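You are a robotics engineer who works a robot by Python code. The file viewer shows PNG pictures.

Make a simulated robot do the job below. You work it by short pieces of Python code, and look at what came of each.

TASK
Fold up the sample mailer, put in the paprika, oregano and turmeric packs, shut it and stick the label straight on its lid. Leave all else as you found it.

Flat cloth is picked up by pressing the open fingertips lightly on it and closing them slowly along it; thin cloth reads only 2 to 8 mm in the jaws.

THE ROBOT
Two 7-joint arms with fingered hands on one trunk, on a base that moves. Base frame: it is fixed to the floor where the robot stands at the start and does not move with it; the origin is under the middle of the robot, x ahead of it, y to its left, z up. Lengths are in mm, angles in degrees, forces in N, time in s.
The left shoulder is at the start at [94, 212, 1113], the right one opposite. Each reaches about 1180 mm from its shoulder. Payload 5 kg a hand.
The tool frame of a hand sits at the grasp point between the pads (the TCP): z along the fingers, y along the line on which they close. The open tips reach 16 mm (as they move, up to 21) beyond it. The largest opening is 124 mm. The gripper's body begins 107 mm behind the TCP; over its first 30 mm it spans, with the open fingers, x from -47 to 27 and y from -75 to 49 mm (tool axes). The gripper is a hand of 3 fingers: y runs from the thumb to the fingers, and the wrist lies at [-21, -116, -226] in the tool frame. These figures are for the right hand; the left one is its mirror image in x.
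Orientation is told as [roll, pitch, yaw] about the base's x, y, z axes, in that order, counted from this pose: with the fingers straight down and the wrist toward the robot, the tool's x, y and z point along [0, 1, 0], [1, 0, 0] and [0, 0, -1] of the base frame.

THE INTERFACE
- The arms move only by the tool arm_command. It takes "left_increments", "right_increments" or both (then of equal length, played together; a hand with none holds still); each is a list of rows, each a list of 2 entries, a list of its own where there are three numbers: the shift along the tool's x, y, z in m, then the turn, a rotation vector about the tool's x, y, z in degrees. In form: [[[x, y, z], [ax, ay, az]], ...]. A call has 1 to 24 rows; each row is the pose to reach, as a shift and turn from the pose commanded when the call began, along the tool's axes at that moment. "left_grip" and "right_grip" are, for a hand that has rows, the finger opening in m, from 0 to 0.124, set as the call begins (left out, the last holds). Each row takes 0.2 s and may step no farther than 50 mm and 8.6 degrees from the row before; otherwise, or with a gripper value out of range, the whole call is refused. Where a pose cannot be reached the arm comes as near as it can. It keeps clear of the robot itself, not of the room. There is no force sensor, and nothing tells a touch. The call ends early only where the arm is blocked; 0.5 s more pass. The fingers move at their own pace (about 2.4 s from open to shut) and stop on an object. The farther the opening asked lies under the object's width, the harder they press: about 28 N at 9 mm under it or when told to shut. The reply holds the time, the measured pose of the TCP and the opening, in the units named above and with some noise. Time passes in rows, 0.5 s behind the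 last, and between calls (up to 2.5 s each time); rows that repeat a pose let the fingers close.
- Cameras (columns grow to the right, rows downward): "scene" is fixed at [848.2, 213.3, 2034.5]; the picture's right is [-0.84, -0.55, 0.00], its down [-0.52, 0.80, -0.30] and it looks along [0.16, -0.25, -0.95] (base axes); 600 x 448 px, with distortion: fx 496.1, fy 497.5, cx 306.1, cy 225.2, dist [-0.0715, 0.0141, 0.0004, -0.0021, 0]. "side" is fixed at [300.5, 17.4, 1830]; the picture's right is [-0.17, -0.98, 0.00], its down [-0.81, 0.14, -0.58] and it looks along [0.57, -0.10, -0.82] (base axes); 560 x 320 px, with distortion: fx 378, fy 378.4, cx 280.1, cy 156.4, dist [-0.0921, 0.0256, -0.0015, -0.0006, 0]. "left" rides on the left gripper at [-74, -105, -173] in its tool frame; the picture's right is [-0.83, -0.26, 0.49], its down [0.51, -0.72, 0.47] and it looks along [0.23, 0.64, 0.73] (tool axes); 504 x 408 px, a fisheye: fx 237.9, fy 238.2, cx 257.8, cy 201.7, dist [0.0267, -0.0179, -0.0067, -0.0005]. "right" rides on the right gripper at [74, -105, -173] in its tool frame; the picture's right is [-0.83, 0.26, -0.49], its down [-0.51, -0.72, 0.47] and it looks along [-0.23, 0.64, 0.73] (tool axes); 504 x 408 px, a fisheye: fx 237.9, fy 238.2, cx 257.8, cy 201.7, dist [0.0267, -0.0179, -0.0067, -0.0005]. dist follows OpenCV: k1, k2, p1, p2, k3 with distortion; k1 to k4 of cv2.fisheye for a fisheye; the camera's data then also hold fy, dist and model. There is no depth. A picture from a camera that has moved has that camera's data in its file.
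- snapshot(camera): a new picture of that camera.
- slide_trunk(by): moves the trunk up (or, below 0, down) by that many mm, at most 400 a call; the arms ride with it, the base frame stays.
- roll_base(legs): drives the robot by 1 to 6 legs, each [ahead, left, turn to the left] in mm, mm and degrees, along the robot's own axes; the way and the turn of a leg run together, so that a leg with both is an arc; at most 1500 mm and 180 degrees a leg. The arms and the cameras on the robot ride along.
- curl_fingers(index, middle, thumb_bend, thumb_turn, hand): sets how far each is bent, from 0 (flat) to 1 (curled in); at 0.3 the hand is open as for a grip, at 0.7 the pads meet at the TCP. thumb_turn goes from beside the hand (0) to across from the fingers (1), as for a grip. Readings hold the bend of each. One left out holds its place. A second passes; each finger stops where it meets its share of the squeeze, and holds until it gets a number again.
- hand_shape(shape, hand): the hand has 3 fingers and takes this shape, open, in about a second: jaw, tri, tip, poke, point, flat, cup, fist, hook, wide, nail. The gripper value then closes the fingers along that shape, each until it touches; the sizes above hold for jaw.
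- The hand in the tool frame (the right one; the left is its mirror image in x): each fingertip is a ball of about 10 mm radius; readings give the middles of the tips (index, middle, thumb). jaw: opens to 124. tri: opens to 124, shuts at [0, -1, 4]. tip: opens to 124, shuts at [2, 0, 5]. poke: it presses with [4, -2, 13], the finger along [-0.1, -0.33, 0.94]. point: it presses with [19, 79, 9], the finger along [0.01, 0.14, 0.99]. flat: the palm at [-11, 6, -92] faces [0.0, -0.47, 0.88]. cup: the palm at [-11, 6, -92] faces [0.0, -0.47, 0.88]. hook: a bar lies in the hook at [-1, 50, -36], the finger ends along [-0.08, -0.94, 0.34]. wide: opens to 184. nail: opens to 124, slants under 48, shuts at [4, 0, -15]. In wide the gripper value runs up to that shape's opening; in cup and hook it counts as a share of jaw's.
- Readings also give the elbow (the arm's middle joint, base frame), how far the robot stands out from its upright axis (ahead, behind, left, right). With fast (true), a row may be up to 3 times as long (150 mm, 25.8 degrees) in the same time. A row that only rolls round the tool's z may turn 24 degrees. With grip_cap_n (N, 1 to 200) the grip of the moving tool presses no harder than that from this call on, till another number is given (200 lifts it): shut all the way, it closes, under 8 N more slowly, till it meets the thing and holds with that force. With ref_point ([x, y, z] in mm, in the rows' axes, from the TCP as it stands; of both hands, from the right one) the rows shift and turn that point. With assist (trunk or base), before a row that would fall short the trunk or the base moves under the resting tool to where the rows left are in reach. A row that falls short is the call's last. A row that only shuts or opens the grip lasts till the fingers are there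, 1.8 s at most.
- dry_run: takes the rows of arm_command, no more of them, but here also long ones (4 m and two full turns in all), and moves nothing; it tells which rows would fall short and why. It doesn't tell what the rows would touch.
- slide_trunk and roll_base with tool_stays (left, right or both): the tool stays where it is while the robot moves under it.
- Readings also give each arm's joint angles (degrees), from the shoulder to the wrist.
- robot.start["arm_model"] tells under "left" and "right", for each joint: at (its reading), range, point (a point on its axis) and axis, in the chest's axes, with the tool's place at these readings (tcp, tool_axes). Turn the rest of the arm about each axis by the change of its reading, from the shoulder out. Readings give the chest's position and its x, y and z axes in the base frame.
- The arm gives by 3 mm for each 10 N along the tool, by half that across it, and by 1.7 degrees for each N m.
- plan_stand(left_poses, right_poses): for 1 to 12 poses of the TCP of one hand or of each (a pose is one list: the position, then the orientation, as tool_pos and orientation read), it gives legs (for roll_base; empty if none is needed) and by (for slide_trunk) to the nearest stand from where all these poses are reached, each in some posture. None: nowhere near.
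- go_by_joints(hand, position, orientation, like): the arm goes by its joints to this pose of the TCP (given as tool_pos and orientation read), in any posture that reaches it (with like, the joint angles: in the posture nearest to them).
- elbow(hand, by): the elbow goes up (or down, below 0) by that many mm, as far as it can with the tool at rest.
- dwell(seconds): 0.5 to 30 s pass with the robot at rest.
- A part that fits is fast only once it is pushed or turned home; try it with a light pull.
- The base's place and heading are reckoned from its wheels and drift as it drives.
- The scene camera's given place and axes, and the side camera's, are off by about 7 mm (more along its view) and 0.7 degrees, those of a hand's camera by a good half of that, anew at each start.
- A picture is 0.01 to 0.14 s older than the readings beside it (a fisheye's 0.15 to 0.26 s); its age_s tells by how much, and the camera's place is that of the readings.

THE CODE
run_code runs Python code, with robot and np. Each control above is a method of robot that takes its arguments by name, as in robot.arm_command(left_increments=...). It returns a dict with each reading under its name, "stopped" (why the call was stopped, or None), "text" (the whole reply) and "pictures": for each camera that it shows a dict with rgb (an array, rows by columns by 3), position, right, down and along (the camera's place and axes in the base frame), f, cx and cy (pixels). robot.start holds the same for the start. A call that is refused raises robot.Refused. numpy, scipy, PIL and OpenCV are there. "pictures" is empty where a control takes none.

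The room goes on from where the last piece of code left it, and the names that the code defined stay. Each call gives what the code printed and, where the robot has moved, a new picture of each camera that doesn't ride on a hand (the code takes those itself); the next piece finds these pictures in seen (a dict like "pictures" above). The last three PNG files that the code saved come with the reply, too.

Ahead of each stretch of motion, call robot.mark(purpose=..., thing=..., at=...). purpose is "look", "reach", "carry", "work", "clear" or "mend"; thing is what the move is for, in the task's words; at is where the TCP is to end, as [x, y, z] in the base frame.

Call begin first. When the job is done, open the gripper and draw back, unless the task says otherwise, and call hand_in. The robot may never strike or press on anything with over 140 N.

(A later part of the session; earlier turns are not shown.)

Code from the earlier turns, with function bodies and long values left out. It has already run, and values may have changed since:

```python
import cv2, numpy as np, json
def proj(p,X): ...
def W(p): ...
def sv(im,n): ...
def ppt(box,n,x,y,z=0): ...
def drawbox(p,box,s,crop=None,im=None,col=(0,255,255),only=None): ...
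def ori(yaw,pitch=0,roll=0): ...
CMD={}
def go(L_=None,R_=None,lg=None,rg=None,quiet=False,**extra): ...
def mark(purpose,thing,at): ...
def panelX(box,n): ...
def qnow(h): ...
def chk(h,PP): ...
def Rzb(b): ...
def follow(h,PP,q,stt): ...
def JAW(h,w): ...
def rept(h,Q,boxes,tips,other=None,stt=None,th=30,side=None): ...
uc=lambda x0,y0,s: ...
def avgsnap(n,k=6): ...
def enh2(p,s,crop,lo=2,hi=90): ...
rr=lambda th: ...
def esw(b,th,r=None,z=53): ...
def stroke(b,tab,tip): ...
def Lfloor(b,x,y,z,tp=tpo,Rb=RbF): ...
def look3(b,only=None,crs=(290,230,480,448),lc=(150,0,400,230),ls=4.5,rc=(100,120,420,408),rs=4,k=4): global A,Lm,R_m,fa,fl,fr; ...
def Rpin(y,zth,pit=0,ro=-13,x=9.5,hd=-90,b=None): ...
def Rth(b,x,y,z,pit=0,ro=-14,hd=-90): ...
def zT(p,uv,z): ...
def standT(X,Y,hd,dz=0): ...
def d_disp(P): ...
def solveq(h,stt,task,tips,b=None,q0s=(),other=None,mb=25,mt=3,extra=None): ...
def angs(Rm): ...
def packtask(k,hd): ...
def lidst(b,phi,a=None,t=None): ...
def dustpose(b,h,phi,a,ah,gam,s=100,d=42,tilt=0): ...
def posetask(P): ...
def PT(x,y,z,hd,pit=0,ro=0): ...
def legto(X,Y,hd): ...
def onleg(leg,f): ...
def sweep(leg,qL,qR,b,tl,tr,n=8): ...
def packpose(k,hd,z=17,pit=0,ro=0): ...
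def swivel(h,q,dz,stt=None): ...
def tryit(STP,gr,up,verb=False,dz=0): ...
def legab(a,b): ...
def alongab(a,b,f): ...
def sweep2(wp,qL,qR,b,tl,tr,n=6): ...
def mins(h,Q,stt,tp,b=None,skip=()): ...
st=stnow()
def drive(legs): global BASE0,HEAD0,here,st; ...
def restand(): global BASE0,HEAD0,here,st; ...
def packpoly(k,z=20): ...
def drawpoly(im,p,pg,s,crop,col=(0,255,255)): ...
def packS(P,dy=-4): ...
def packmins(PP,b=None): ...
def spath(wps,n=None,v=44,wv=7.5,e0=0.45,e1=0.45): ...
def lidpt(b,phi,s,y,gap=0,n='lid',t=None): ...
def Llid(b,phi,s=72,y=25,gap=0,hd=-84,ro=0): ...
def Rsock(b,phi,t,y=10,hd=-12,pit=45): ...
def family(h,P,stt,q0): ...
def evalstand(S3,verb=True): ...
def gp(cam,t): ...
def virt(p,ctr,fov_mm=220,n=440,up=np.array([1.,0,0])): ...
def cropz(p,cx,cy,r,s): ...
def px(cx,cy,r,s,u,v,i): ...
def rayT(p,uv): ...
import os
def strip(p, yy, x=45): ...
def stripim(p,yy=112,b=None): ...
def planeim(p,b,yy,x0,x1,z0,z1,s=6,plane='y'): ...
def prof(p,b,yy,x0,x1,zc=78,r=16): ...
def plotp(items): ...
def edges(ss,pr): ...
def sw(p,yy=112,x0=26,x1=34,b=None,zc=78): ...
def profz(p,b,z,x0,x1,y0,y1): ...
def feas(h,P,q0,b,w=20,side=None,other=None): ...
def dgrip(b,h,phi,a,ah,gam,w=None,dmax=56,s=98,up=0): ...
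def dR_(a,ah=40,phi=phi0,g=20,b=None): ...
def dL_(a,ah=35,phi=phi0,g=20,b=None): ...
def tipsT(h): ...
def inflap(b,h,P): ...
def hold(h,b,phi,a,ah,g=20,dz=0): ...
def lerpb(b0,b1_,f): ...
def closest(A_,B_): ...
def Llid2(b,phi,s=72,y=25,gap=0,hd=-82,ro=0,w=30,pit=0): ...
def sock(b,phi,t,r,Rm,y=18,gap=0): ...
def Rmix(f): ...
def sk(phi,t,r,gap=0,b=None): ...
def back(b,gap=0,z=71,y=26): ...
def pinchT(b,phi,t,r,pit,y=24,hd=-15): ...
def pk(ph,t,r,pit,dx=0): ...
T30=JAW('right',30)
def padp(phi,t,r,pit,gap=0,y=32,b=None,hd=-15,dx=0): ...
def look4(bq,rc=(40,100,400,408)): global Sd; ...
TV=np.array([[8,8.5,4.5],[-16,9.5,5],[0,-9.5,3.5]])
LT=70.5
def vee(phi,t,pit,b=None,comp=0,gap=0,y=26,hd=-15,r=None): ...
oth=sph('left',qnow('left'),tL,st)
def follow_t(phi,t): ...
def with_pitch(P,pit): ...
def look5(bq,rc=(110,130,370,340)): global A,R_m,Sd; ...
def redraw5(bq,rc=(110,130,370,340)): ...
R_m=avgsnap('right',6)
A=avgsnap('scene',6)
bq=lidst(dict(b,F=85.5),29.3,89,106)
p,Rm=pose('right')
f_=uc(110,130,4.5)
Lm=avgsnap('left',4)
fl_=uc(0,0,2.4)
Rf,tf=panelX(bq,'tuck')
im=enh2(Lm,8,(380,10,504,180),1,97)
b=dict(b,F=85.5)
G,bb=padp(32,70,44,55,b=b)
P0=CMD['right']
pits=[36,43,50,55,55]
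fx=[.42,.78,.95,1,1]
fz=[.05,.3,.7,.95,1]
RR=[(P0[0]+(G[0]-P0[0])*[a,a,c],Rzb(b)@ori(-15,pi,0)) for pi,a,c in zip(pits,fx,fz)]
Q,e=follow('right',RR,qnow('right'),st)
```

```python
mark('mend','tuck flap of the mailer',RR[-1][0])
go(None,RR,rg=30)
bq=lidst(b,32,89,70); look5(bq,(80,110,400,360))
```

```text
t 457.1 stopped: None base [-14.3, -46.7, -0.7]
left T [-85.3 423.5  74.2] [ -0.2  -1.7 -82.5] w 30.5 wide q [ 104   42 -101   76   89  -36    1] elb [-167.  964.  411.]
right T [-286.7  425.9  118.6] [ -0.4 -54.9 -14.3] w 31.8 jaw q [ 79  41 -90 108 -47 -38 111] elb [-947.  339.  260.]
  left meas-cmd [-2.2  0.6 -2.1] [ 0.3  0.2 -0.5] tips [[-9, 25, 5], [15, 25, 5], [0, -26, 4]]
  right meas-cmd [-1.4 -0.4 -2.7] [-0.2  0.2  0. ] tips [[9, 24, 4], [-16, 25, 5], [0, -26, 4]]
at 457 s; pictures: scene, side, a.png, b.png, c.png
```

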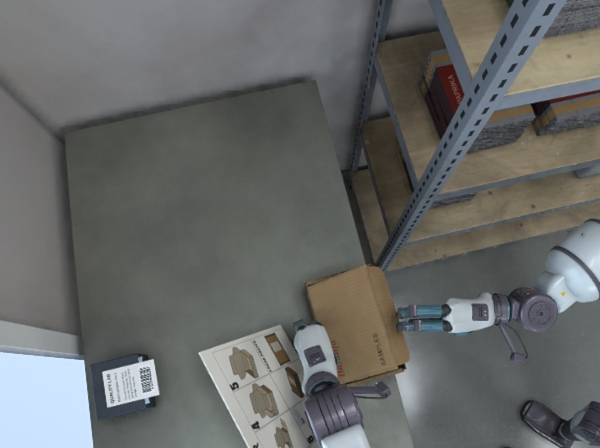

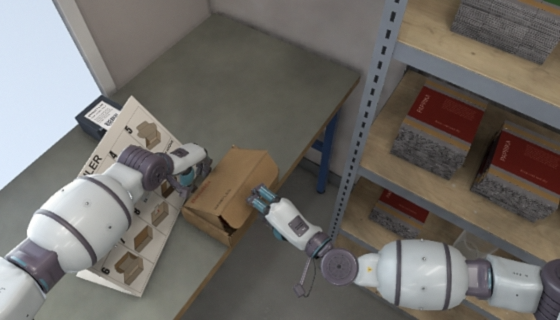

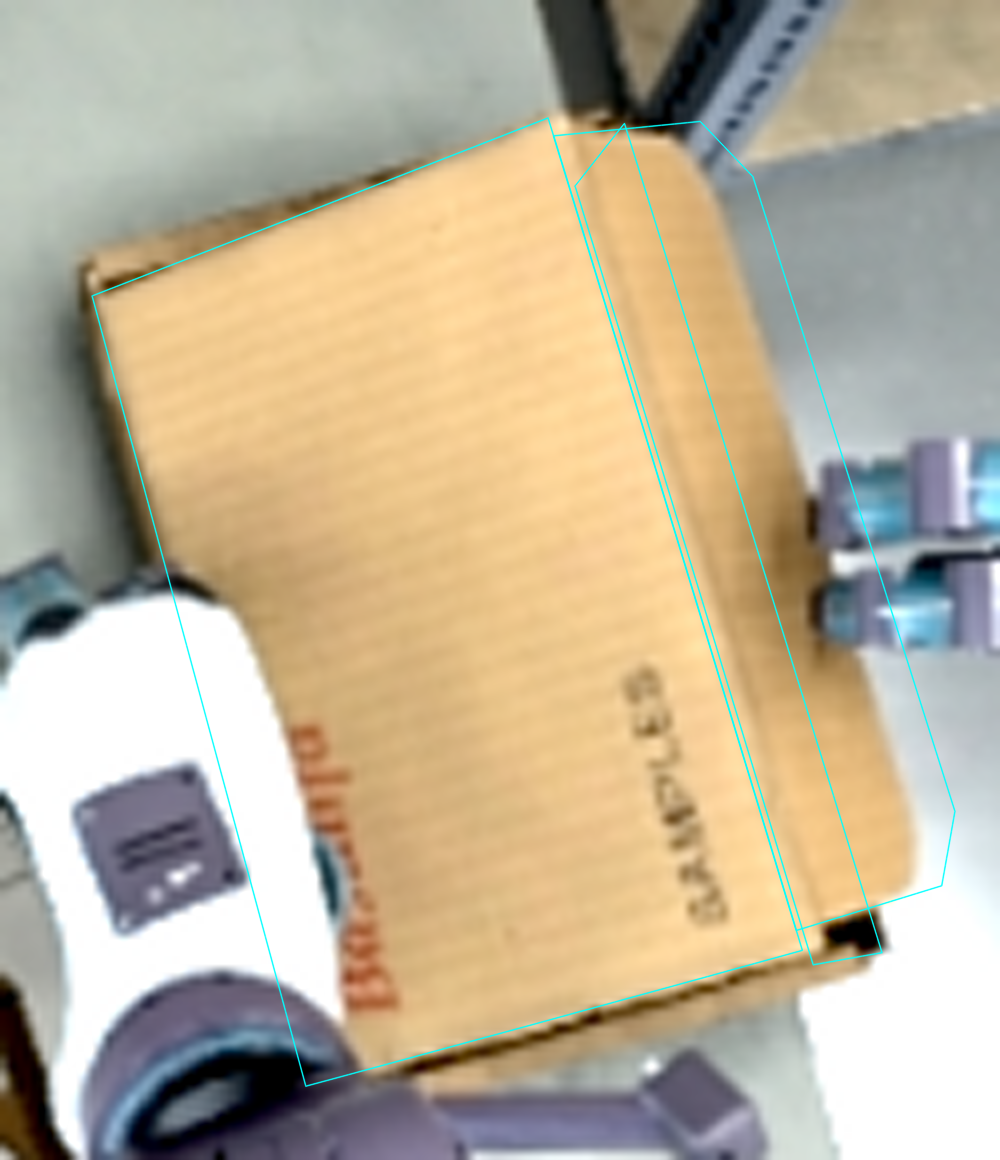

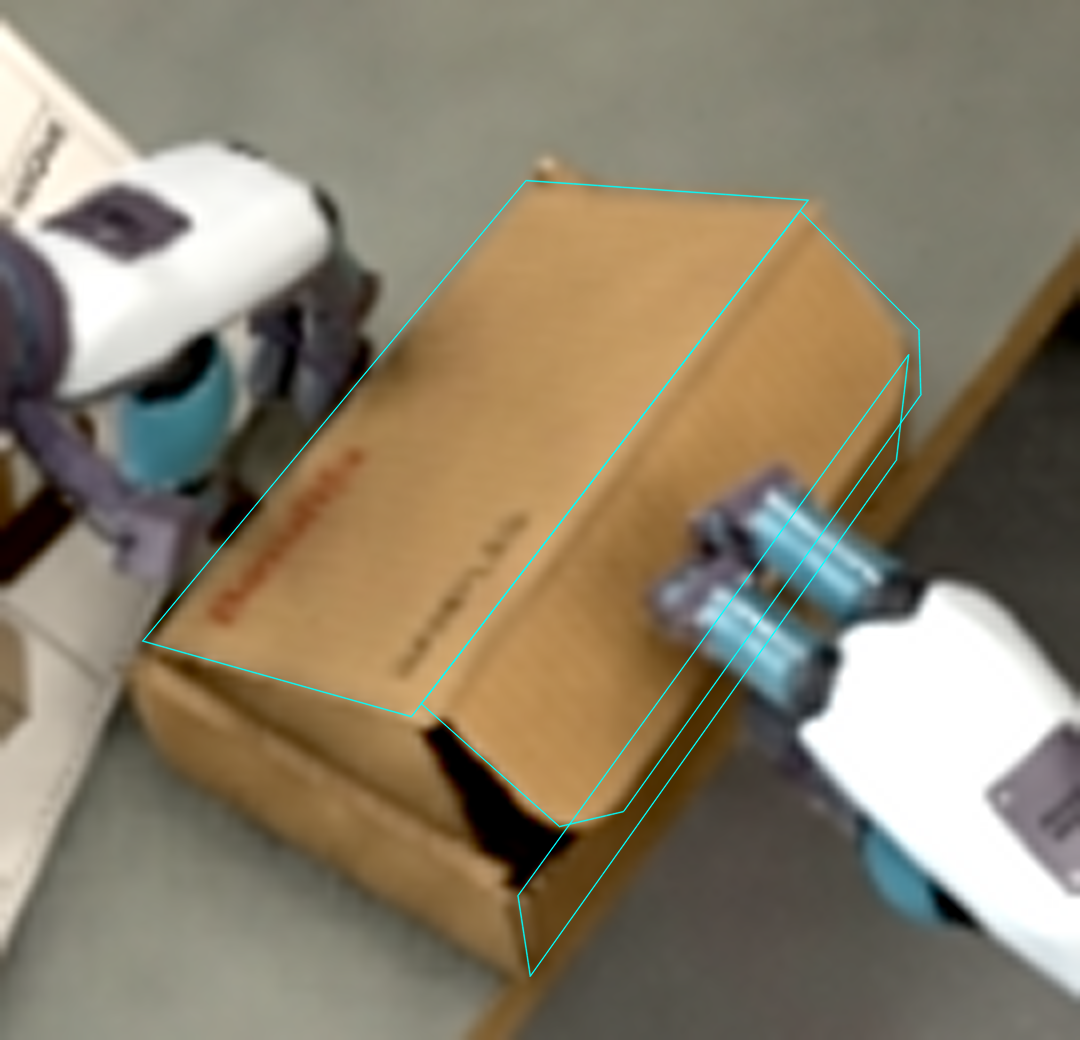

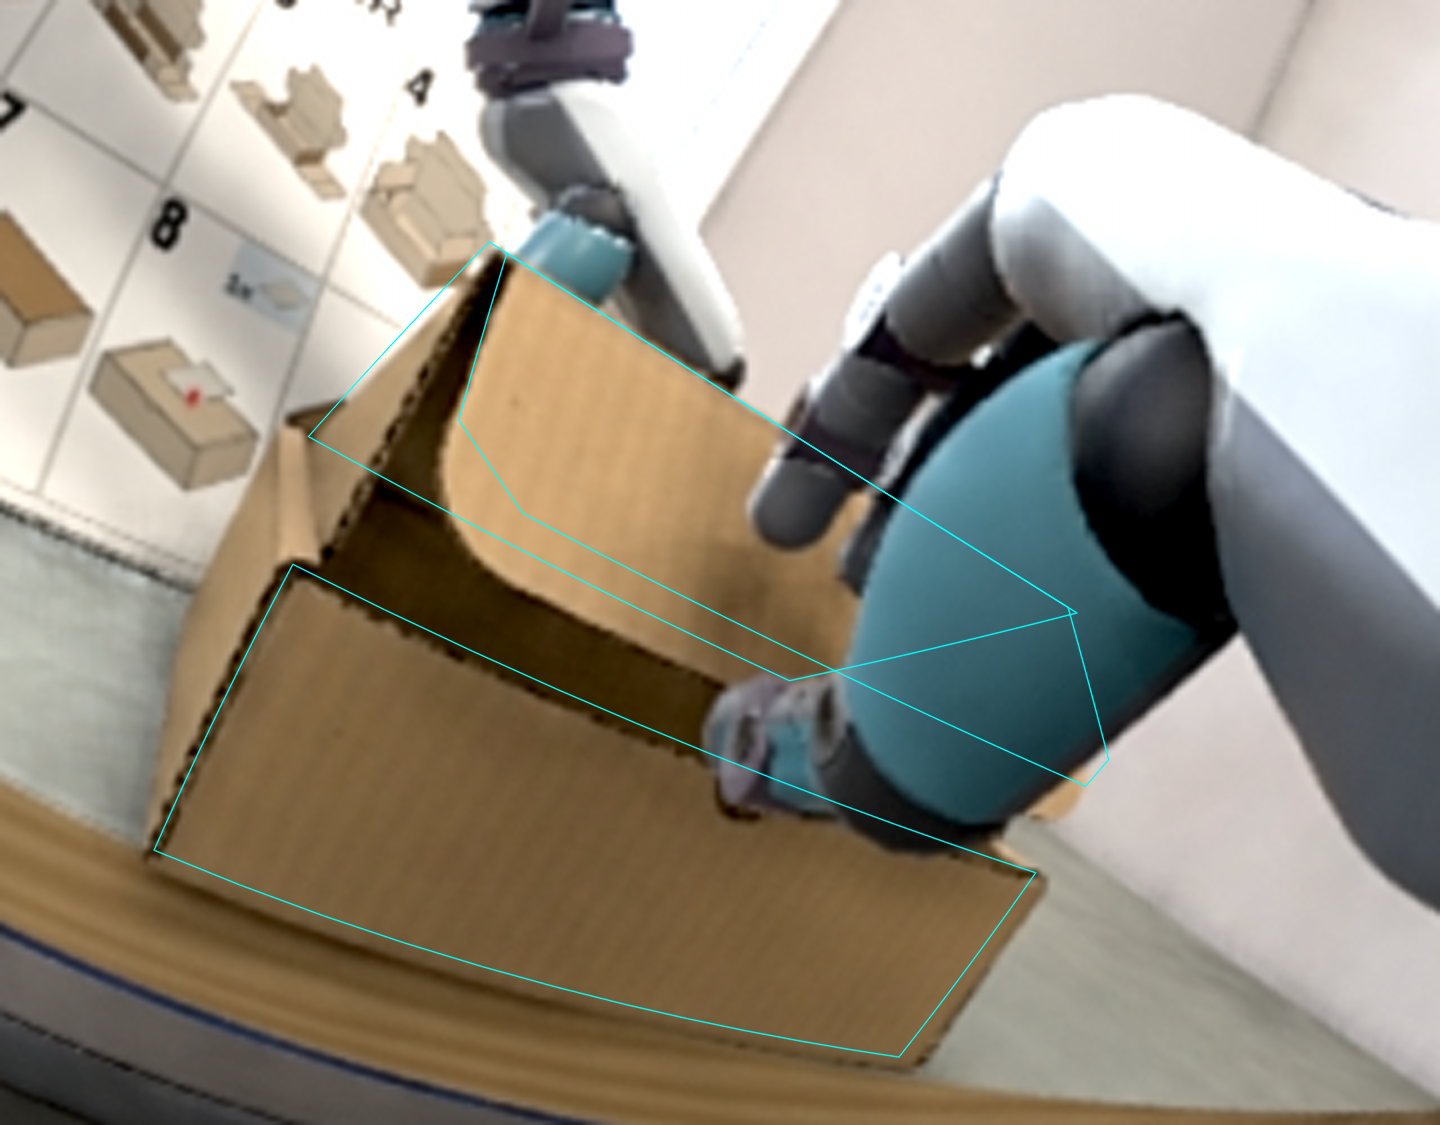

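```python
bq=lidst(dict(b,c=(-178.7,397.3)),30.2,89,80.5); redraw5(bq,(80,110,400,360))
print(JAW('right',38))
```

```text
[[  8.30645161  28.69354839   5.        ]
 [-16.          29.           5.        ]
 [  0.         -29.69354839   3.        ]]
at 457 s; pictures: a.png, b.png, c.png
```

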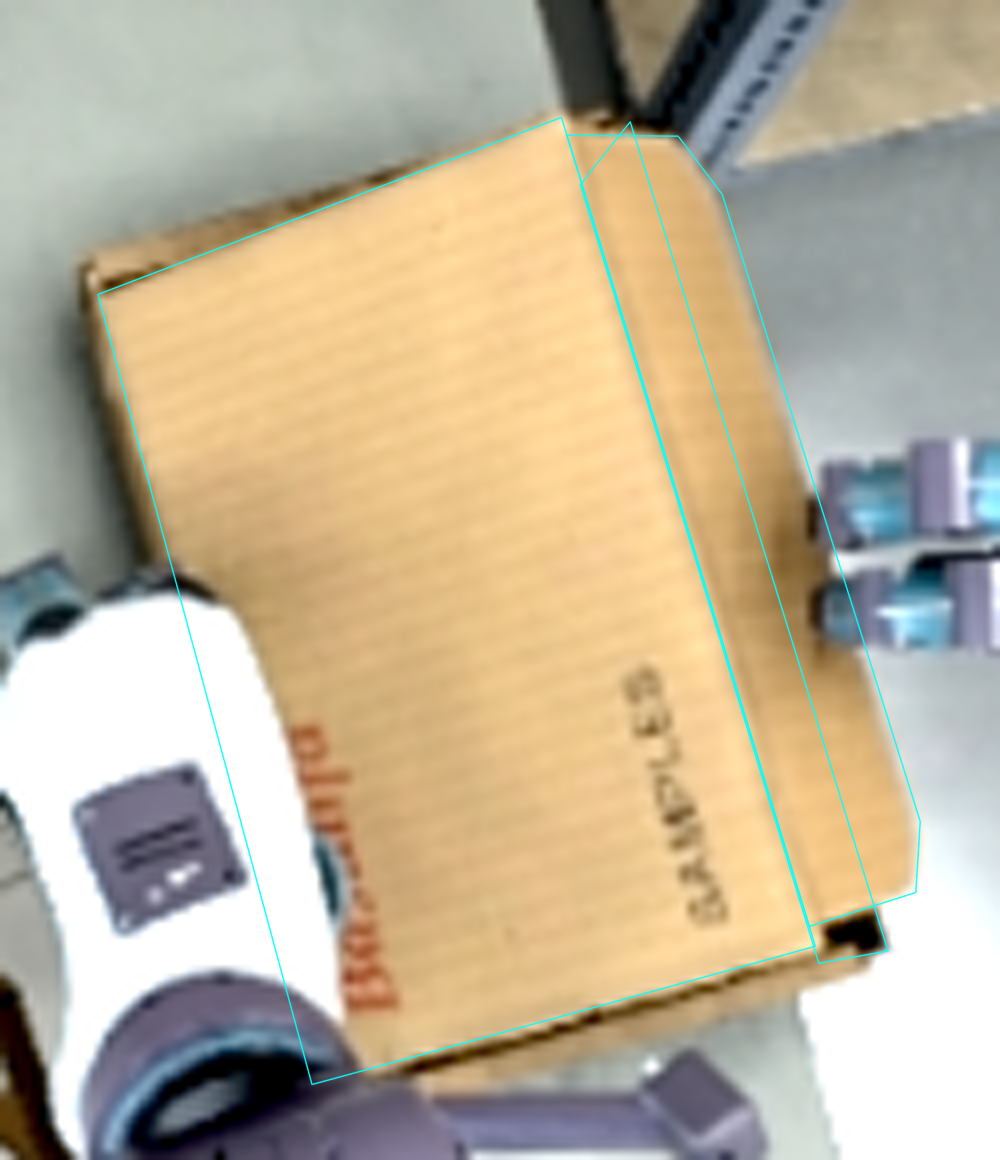

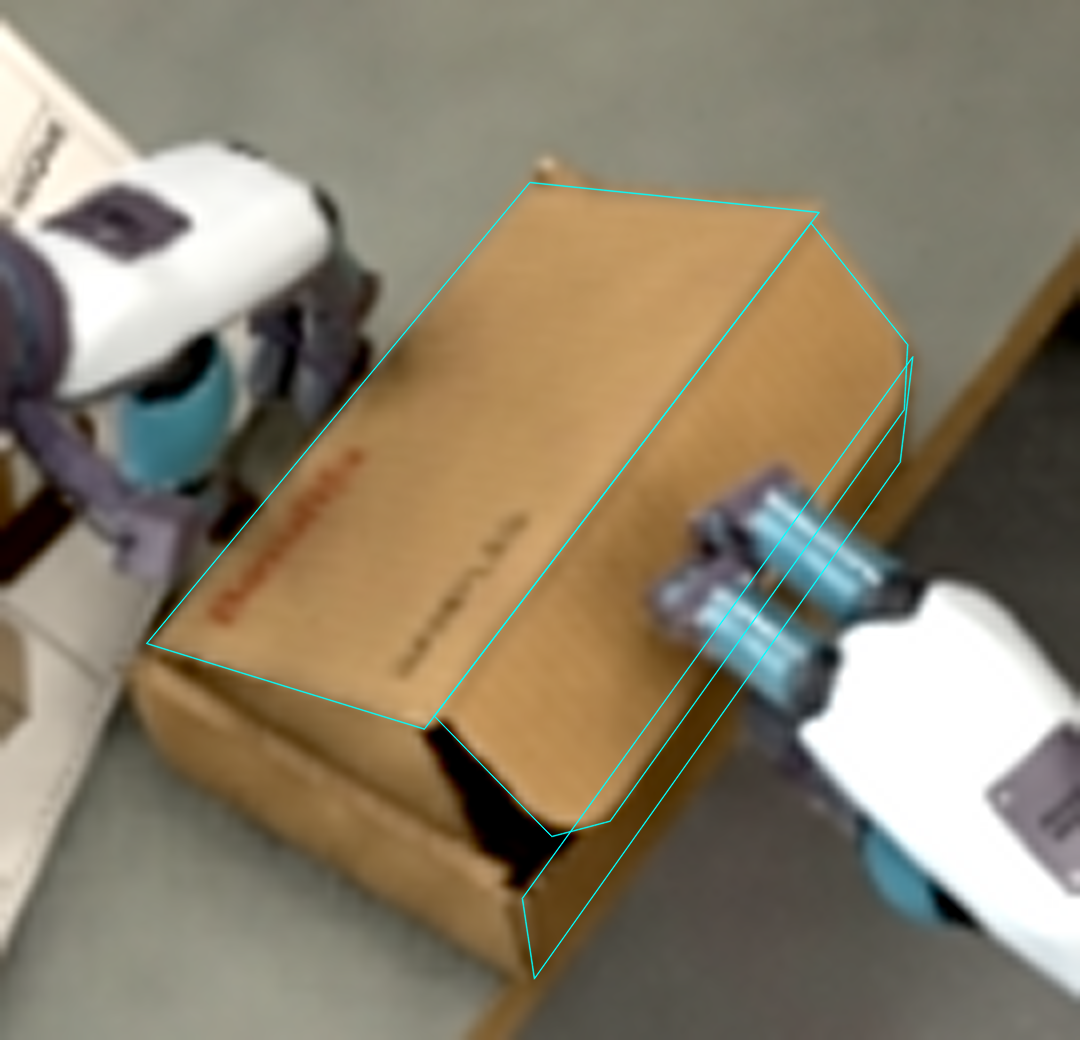

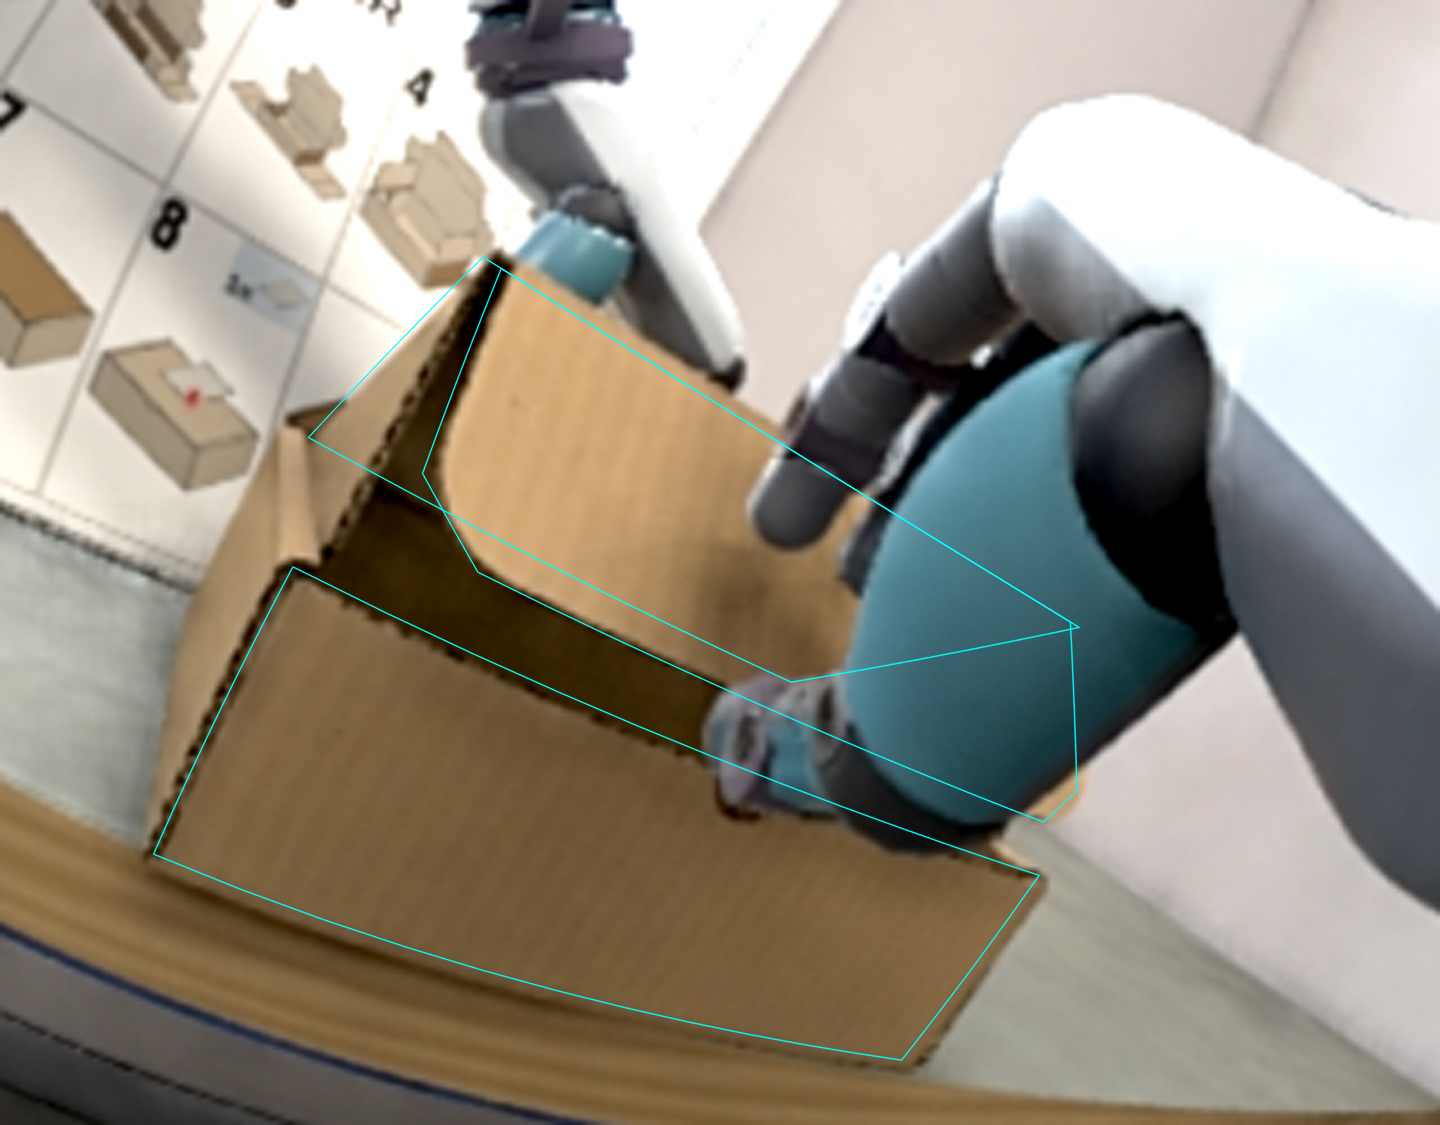

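```python
b=dict(b,c=(-177.5,397.3)); bnow=dict(b,c=(-178.7,397.3)); wC=40; TC=JAW('right',wC); oC=np.array([1.4,.5,2.4])
def corner(phi,t,r,pit,gap=0,bx=None,y=22):
    bx=bx or b; bb=lidst(bx,phi,89,t); Rm=Rzb(bx)@ori(-15,pit,0); p=ppt(bb,'tuck',302+r,y,-10.3-gap)-Rm@TC[2]
    Rl,tl_=panelX(bb,'lid'); l=(p+TC@Rm.T-tl_)@Rl; info=[(round(302-a[0],1),round(-a[2]-10.5,1)) for a in l[:2]]
    return (p+oC,Rm),bb,info
sq=[(30.2,81,44,47,4,bnow),(30.2,86,44,46.5,0,bnow),(30.2,93,44,46,0,b),(30.2,99,44,45.5,0,b),(29.6,103,44,44.5,0,b),(27.5,104,44,45.5,0,b),(25,103.5,44,48,0,b),(23,102,44,49,0,b)]
for s_ in sq:
    P,bb,info=corner(*s_); Ft=ppt(bb,'F',-154,0,0)
    print(s_[:5],P[0].round(1),'fingers (u,gap)',np.array(info).tolist(),'tip',(ppt(bb,'tuck',302+LT,0,0)-Ft).round(1)[[0,2]],'thumb',(P[0]-oC+P[1]@TC[2]-Ft).round(1)[[0,2]])
```

```text
(30.2, 81, 44, 47, 4) [-249.5  414.4  155.3] fingers (u,gap) [[-5.1, 7.0], [-10.5, 4.2]] tip [-13.7  20.1] thumb [-8.2 49.6]
(30.2, 86, 44, 46.5, 0) [-243.6  414.4  149.6] fingers (u,gap) [[3.1, 4.9], [-2.3, 2.1]] tip [-8.7 16.4] thumb [-2.5 44.1]
(30.2, 93, 44, 46, 0) [-238.2  414.4  145.6] fingers (u,gap) [[8.9, 3.5], [3.6, 0.6]] tip [-1.3 12. ] thumb [ 1.5 40.3]
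(30.2, 99, 44, 45.5, 0) [-234.3  414.4  142.5] fingers (u,gap) [[14.1, 2.8], [8.8, -0.1]] tip [5.4 9. ] thumb [ 5.2 37.4]
(29.6, 103, 44, 44.5, 0) [-231.6  414.3  138.9] fingers (u,gap) [[18.9, 2.1], [13.5, -0.7]] tip [10.   5.8] thumb [ 7.5 34.1]
(27.5, 104, 44, 45.5, 0) [-232.4  414.4  133.3] fingers (u,gap) [[20.8, 1.8], [15.3, -0.8]] tip [11.1  0. ] thumb [ 7.1 28.2]
(25, 103.5, 44, 48, 0) [-234.9  414.7  127.7] fingers (u,gap) [[20.5, 1.8], [14.9, -0.6]] tip [10.6 -6.3] thumb [ 5.6 21.7]
(23, 102, 44, 49, 0) [-237.   414.8  123.1] fingers (u,gap) [[20.3, 1.4], [14.6, -0.8]] tip [  9.1 -11.1] thumb [ 3.9 16.8]
at 457 s; pictures: none, as the robot has not moved
```

```python
sq=[(30.2,81,45,48,3,bnow),(30.2,87,44.5,47.5,0,bnow),(30.2,94,43.5,47,0,b),(30.2,100,42.5,46,0,b),(29.3,103.5,42,44,0,b),(27,104,42,44.5,0,b),(24.7,103.5,42,46.5,0,b),(23.7,103,42,47.3,0,b)]
CC=[corner(*s_) for s_ in sq]
for s_,(P,bb,info) in zip(sq,CC): print(s_[:4],np.array(info).tolist())
P0=CMD['right']; G=CC[0][0]
AP=[(P0[0]+(G[0]-P0[0])*[a,a,c],Rzb(b)@ori(-15,pi,0)) for a,c,pi in [(.08,.25,54),(.35,.72,51.5),(.72,1.0,49)]]
RR=AP+[c_[0] for c_ in CC]; print(chk('right',RR))
Q,e=follow('right',RR,qnow('right'),st); print(e)
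rept('right',Q,[lidst(bnow,30.2,89,81)]*3+[c_[1] for c_ in CC],TC,other=oth,th=12)
```

```text
(30.2, 81, 45, 48) [[-5.2, 6.2], [-10.6, 3.3]]
(30.2, 87, 44.5, 47.5) [[2.8, 4.5], [-2.6, 1.6]]
(30.2, 94, 43.5, 47) [[8.7, 4.2], [3.3, 1.3]]
(30.2, 100, 42.5, 46) [[14.2, 4.3], [8.8, 1.5]]
(29.3, 103.5, 42, 44) [[19.6, 3.8], [14.2, 1.0]]
(27, 104, 42, 44.5) [[21.8, 3.1], [16.3, 0.6]]
(24.7, 103.5, 42, 46.5) [[21.8, 3.0], [16.1, 0.7]]
(23.7, 103, 42, 47.3) [[21.6, 3.0], [15.9, 0.7]]
(18, np.float64(2.5))
0.19307628865473594
0 [-104, 29, 130] [81, 40, -91, 108, -43, -38, 109]  | tuck:10#13
1 [-94, 26, 145] [85, 40, -92, 109, -36, -38, 105]  | lid:11#13 tuck:11#13
2 [-81, 21, 154] [88, 39, -94, 108, -29, -38, 102]  | lid:10#13 tuck:10#13
3 [-71, 18, 154] [90, 38, -94, 106, -27, -37, 102]  | lid:9#19 tuck:3#26
4 [-65, 18, 149] [90, 37, -94, 105, -26, -37, 102]  | lid:4#19 tuck:-0#26
5 [-60, 18, 146] [90, 36, -95, 104, -25, -37, 101]  | lid:4#19 tuck:-1#26
6 [-56, 18, 144] [91, 36, -95, 104, -24, -37, 101]  | lid:4#19 tuck:-1#26
7 [-53, 17, 140] [92, 35, -97, 103, -20, -37, 99]  | lid:3#19 tuck:-1#26
8 [-54, 17, 134] [91, 35, -96, 103, -22, -37, 100]  | lid:3#19 tuck:-1#26
9 [-56, 18, 128] [89, 35, -95, 103, -27, -36, 102]  | lid:3#19 tuck:-1#26
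10 [-57, 18, 126] [88, 35, -94, 103, -29, -36, 103]  | lid:3#19 tuck:-1#26
at 457 s; pictures: none, as the robot has not moved
```

```python
sq=[(30.2,81,45,48,3,bnow),(30.2,87,44.5,47.5,0,bnow),(30.2,94,43.5,46.5,0,b),(30.2,100,42.5,45,0,b),(29.3,103.5,42,42.8,0,b),(27,104,42,42.3,0,b),(24.7,103.5,42,44.2,0,b),(23.7,103,42,45,0,b)]
CC=[corner(*s_) for s_ in sq]
for s_,(P,bb,info) in zip(sq,CC): print(s_[:4],np.array(info).tolist())
RR=AP+[c_[0] for c_ in CC]
mark('work','tuck flap and lid of the mailer',RR[-1][0])
go(None,RR,rg=wC)
bq=lidst(b,24,89,102); look5(bq,(80,110,400,400))
```

```text
(30.2, 81, 45, 48) [[-5.2, 6.2], [-10.6, 3.3]]
(30.2, 87, 44.5, 47.5) [[2.8, 4.5], [-2.6, 1.6]]
(30.2, 94, 43.5, 46.5) [[9.2, 4.0], [3.8, 1.2]]
(30.2, 100, 42.5, 45) [[15.2, 4.0], [9.8, 1.2]]
(29.3, 103.5, 42, 42.8) [[20.8, 3.4], [15.4, 0.6]]
(27, 104, 42, 42.3) [[23.9, 2.3], [18.4, -0.3]]
(24.7, 103.5, 42, 44.2) [[24.0, 2.1], [18.3, -0.2]]
(23.7, 103, 42, 45) [[23.8, 2.0], [18.1, -0.2]]
t 459.7 stopped: None base [-14.3, -46.7, -0.6]
left T [-85.  423.6  74.4] [ -0.2  -1.7 -82.4] w 29.6 wide q [ 104   42 -101   76   88  -36    2] elb [-167.  964.  411.]
right T [-235.1  413.3  125. ] [  0.  -44.8 -14.3] w 40.9 jaw q [ 90  35 -96 103 -24 -36 101] elb [-884.  324.  316.]
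  left meas-cmd [-1.9  0.7 -1.9] [ 0.3  0.2 -0.4] tips [[-8, 25, 5], [15, 25, 5], [0, -26, 4]]
  right meas-cmd [-1.  -1.  -0.3] [0.  0.2 0.3] tips [[8, 30, 5], [-16, 31, 5], [0, -31, 4]]
at 460 s; pictures: scene, side, a.png, b.png, c.png
```

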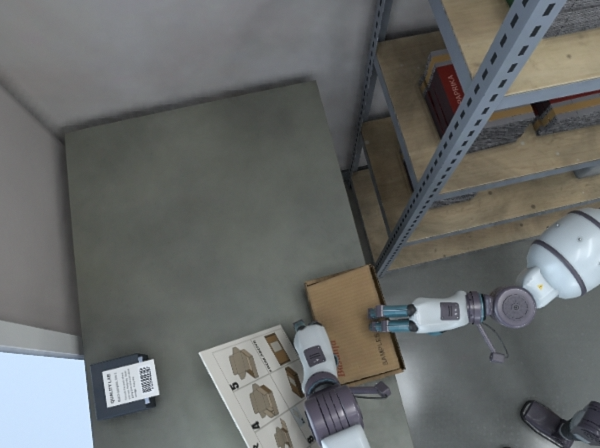

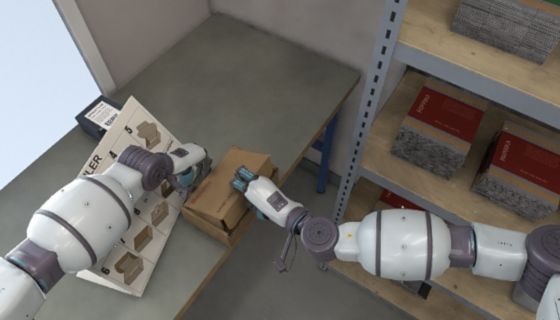

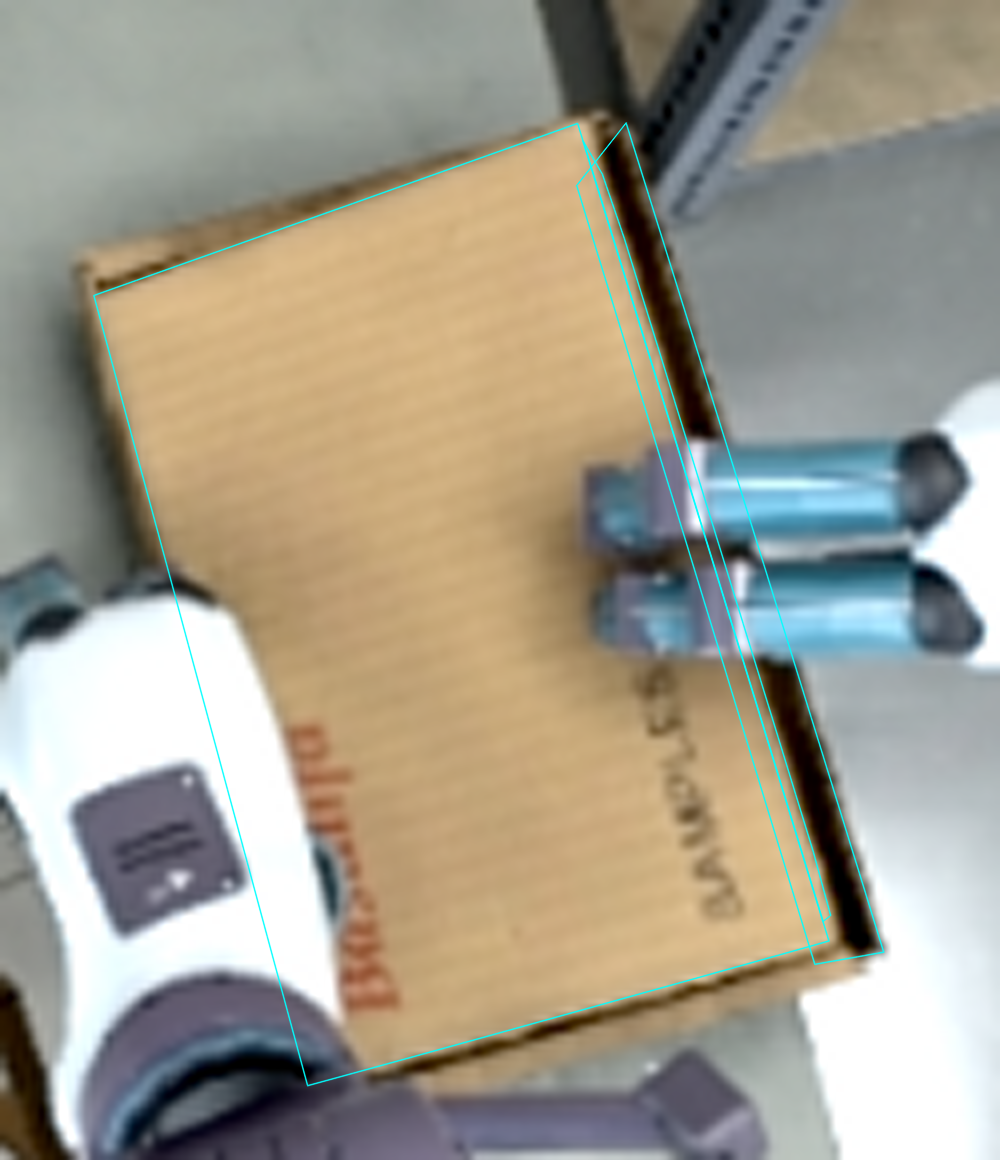

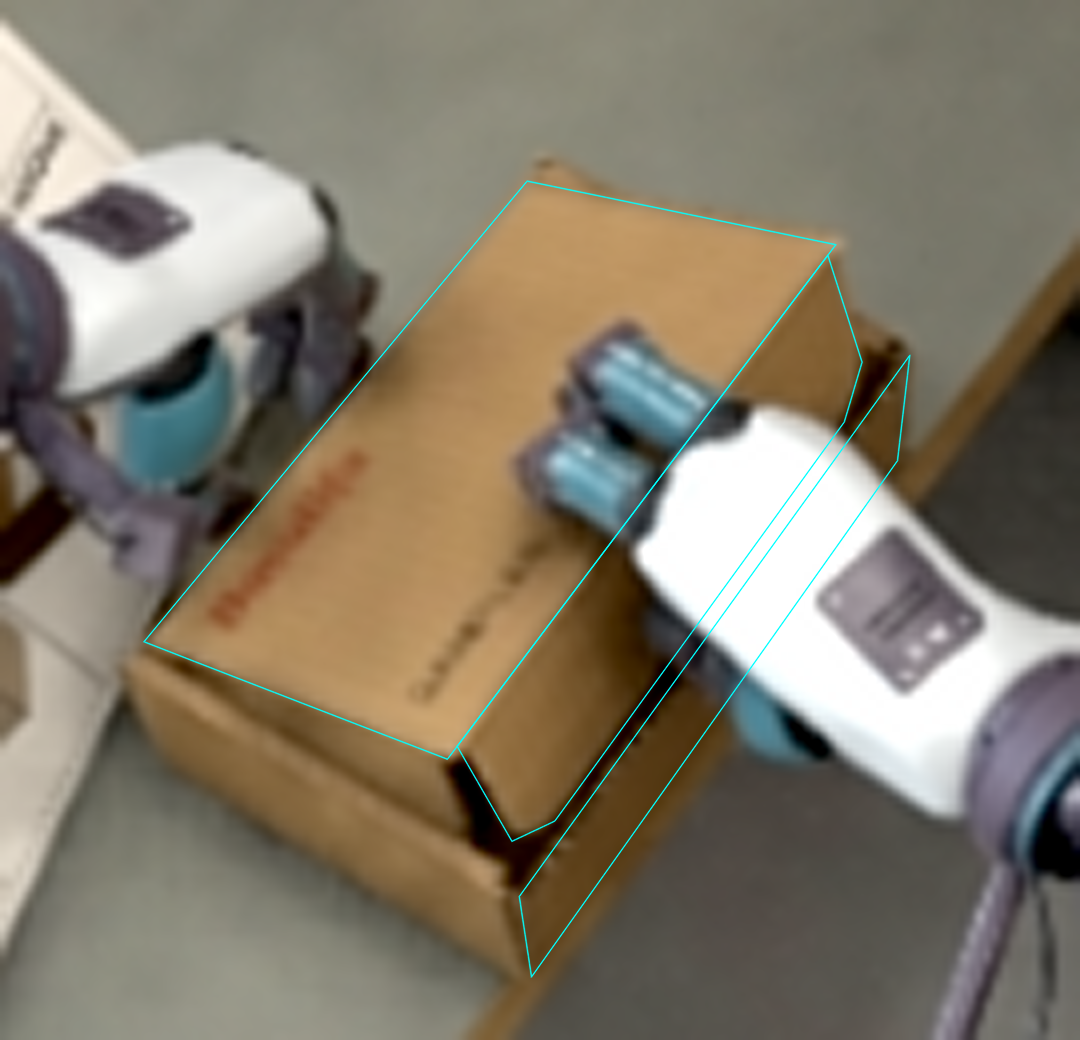

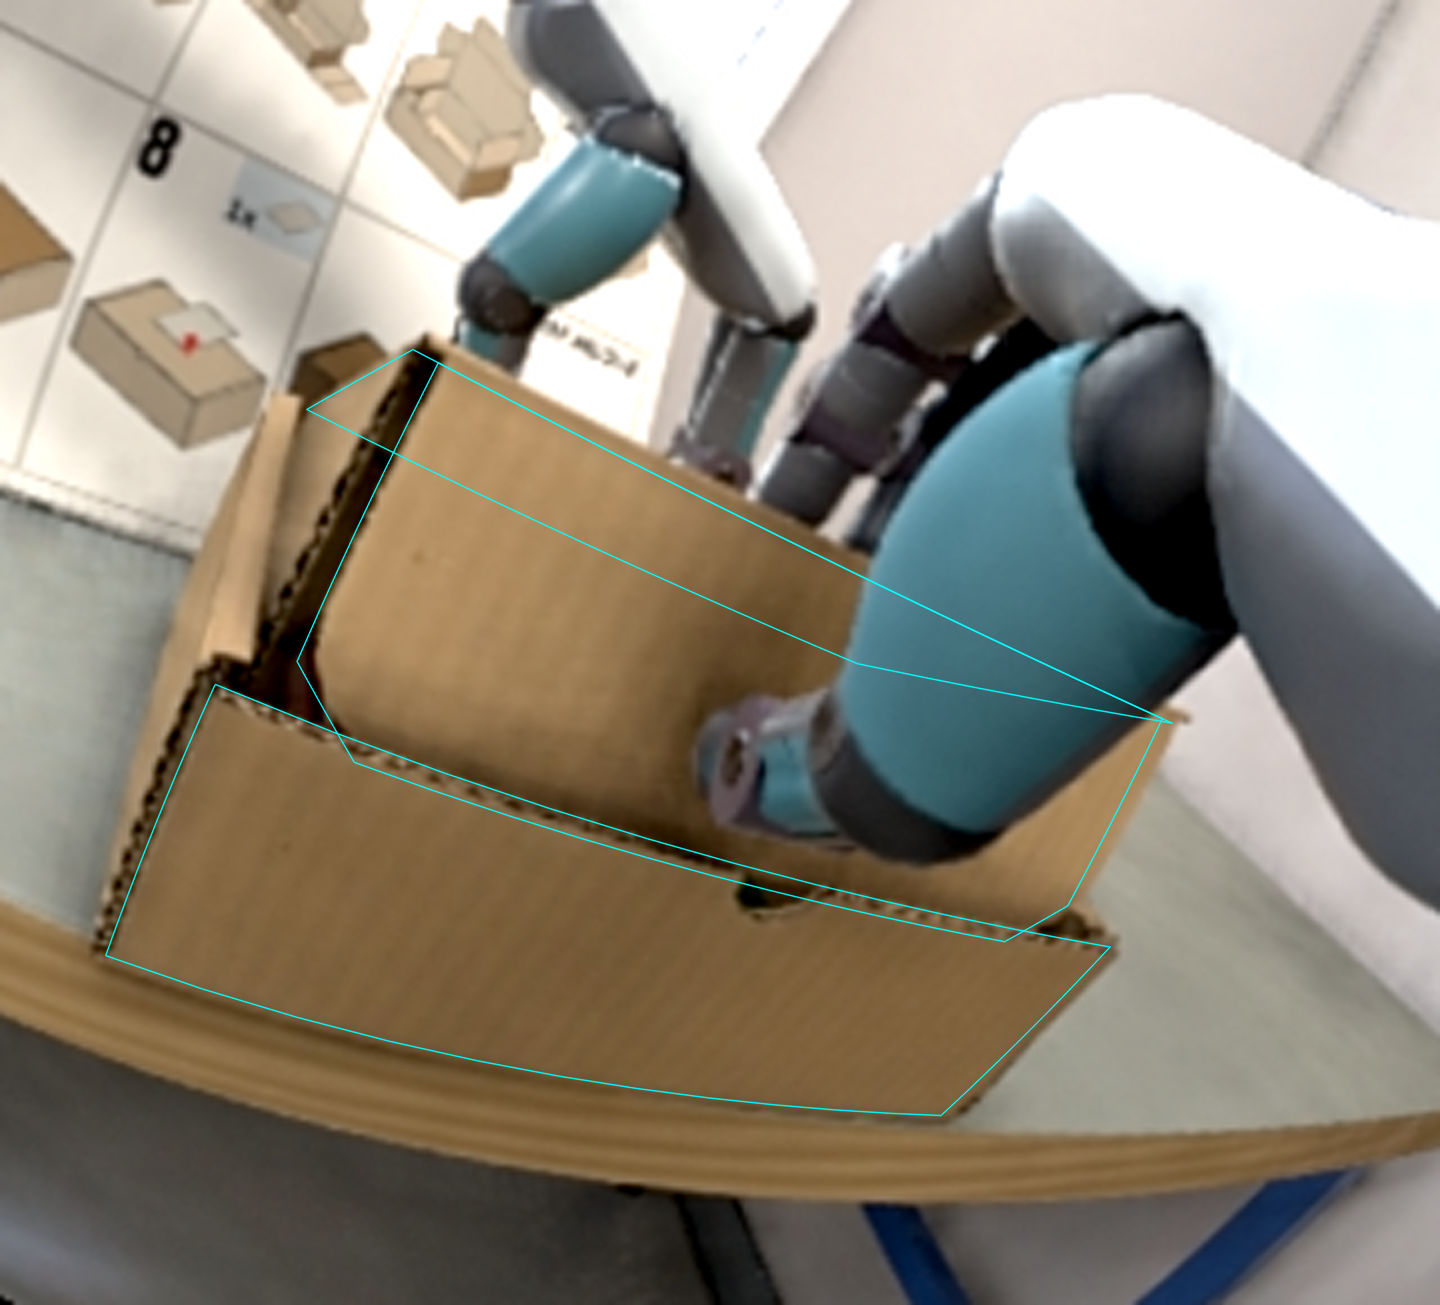

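```python
def onlid(phi,pit,u,gap=0,y=-4.5,bx=None):
    bx=bx or b; bb=lidst(bx,phi,89,min(103,phi+72+ (24-phi)*0.72)); Rm=Rzb(bx)@ori(-15,pit,0); p=ppt(bb,'lid',302-u,y,-10.5-gap)-Rm@TC[1]
    return (p+oC,Rm),bb
P0=CMD['right']; bb=lidst(b,23.7,89,103); Rl,tl_=panelX(bb,'lid'); print((P0[0]-oC+P0[1]@TC[1]-tl_)@Rl-[302,0,0])
sq=[(23.4,39,18.5),(22.5,32,19),(20.5,26,19.5),(17.5,23,20),(14,22,20),(11.5,22,19.6),(10.5,22,19.5),(8,22,19),(4.5,22,18.5),(1,22,18),(-1,22,17.7)]
CC=[onlid(*s_,y=-1.2) for s_ in sq]; RR=[c_[0] for c_ in CC]; print(chk('right',RR))
for s_,(P,bb) in zip(sq,CC): print(s_,'thumb',(P[0]-oC+P[1]@TC[2]-ppt(bb,'F',-154,0,0)).round(1)[[0,2]])
Q,e=follow('right',RR,qnow('right'),st); print(e)
rept('right',Q,[c_[1] for c_ in CC],TC,other=oth,th=12)
```

```text
[-18.14181544  -4.92557708 -10.29406712]
(8, np.float64(7.0))
(23.4, 39, 18.5) thumb [ 1.3 24.7]
(22.5, 32, 19) thumb [-3.1 28.8]
(20.5, 26, 19.5) thumb [-7.5 30.3]
(17.5, 23, 20) thumb [-10.9  26.9]
(14, 22, 20) thumb [-14.   20.5]
(11.5, 22, 19.6) thumb [-16.1  15.2]
(10.5, 22, 19.5) thumb [-16.8  13.1]
(8, 22, 19) thumb [-18.6   7.7]
(4.5, 22, 18.5) thumb [-20.6  -0. ]
(1, 22, 18) thumb [-22.1  -7.9]
(-1, 22, 17.7) thumb [-22.8 -12.4]
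0.11779391119407429
0 [-58, 22, 127] [96, 34, -101, 104, -12, -37, 96] shelf:42 | lid:2#19 tuck:-1#26
1 [-60, 22, 129] [103, 33, -106, 103, 1, -37, 92] shelf:38 | lid:2#19 tuck:4#26
2 [-63, 22, 128] [109, 31, -111, 103, 12, -36, 88] shelf:39 | lid:2#19 tuck:9#26
3 [-65, 22, 123] [111, 30, -113, 102, 18, -35, 86] shelf:41 | lid:2#19 tuck:12#26
4 [-68, 22, 116] [111, 30, -114, 102, 19, -35, 86] shelf:42 | lid:2#19
5 [-70, 22, 111] [111, 30, -113, 102, 18, -35, 86] shelf:41 | lid:2#19
6 [-71, 22, 109] [111, 30, -113, 102, 18, -35, 86] shelf:41 | F:11#26 lid:2#19
7 [-73, 22, 103] [110, 30, -113, 102, 17, -35, 86] shelf:41 | F:9#26 lid:2#19
8 [-75, 22, 95] [109, 30, -113, 102, 16, -35, 86] shelf:41 | F:8#26 lid:2#19
9 [-76, 22, 88] [108, 30, -113, 101, 15, -35, 87] shelf:41 | F:10#26 lid:2#13
10 [-77, 22, 83] [108, 30, -113, 101, 14, -35, 87] shelf:41 | F:11#26 lid:2#13
at 460 s; pictures: none, as the robot has not moved
```

```python
CC=[onlid(*s_,y=-4.9) for s_ in [(23.4,39,18.5),(22.3,32,19),(20,26,19.5),(16.5,23,20),(12.8,22,19.8),(11,22,19.5)]]; RR=[c_[0] for c_ in CC]
mark('work','lid of the mailer',RR[-1][0])
go(None,RR)
bq=lidst(b,11,89,92); look5(bq,(80,110,400,400))
```

```text
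t 461.3 stopped: None base [-14.4, -46.7, -0.6]
left T [-85.3 423.7  74.5] [ -0.2  -1.7 -82.5] w 29.8 wide q [ 104   42 -101   76   89  -36    1] elb [-167.  964.  411.]
right T [-248.9  414.1  110.1] [ -0.2 -22.1 -14.1] w 42.5 jaw q [ 111   30 -114  101   18  -34   86] elb [-827.  314.  452.]
  left meas-cmd [-2.2  0.8 -1.8] [ 0.3  0.2 -0.5] tips [[-9, 24, 5], [15, 25, 5], [1, -26, 4]]
  right meas-cmd [-0.7 -1.5  0.5] [-0.2 -0.1  0.5] tips [[8, 30, 5], [-17, 29, 4], [1, -32, 2]]
at 462 s; pictures: scene, side, a.png, b.png, c.png
```

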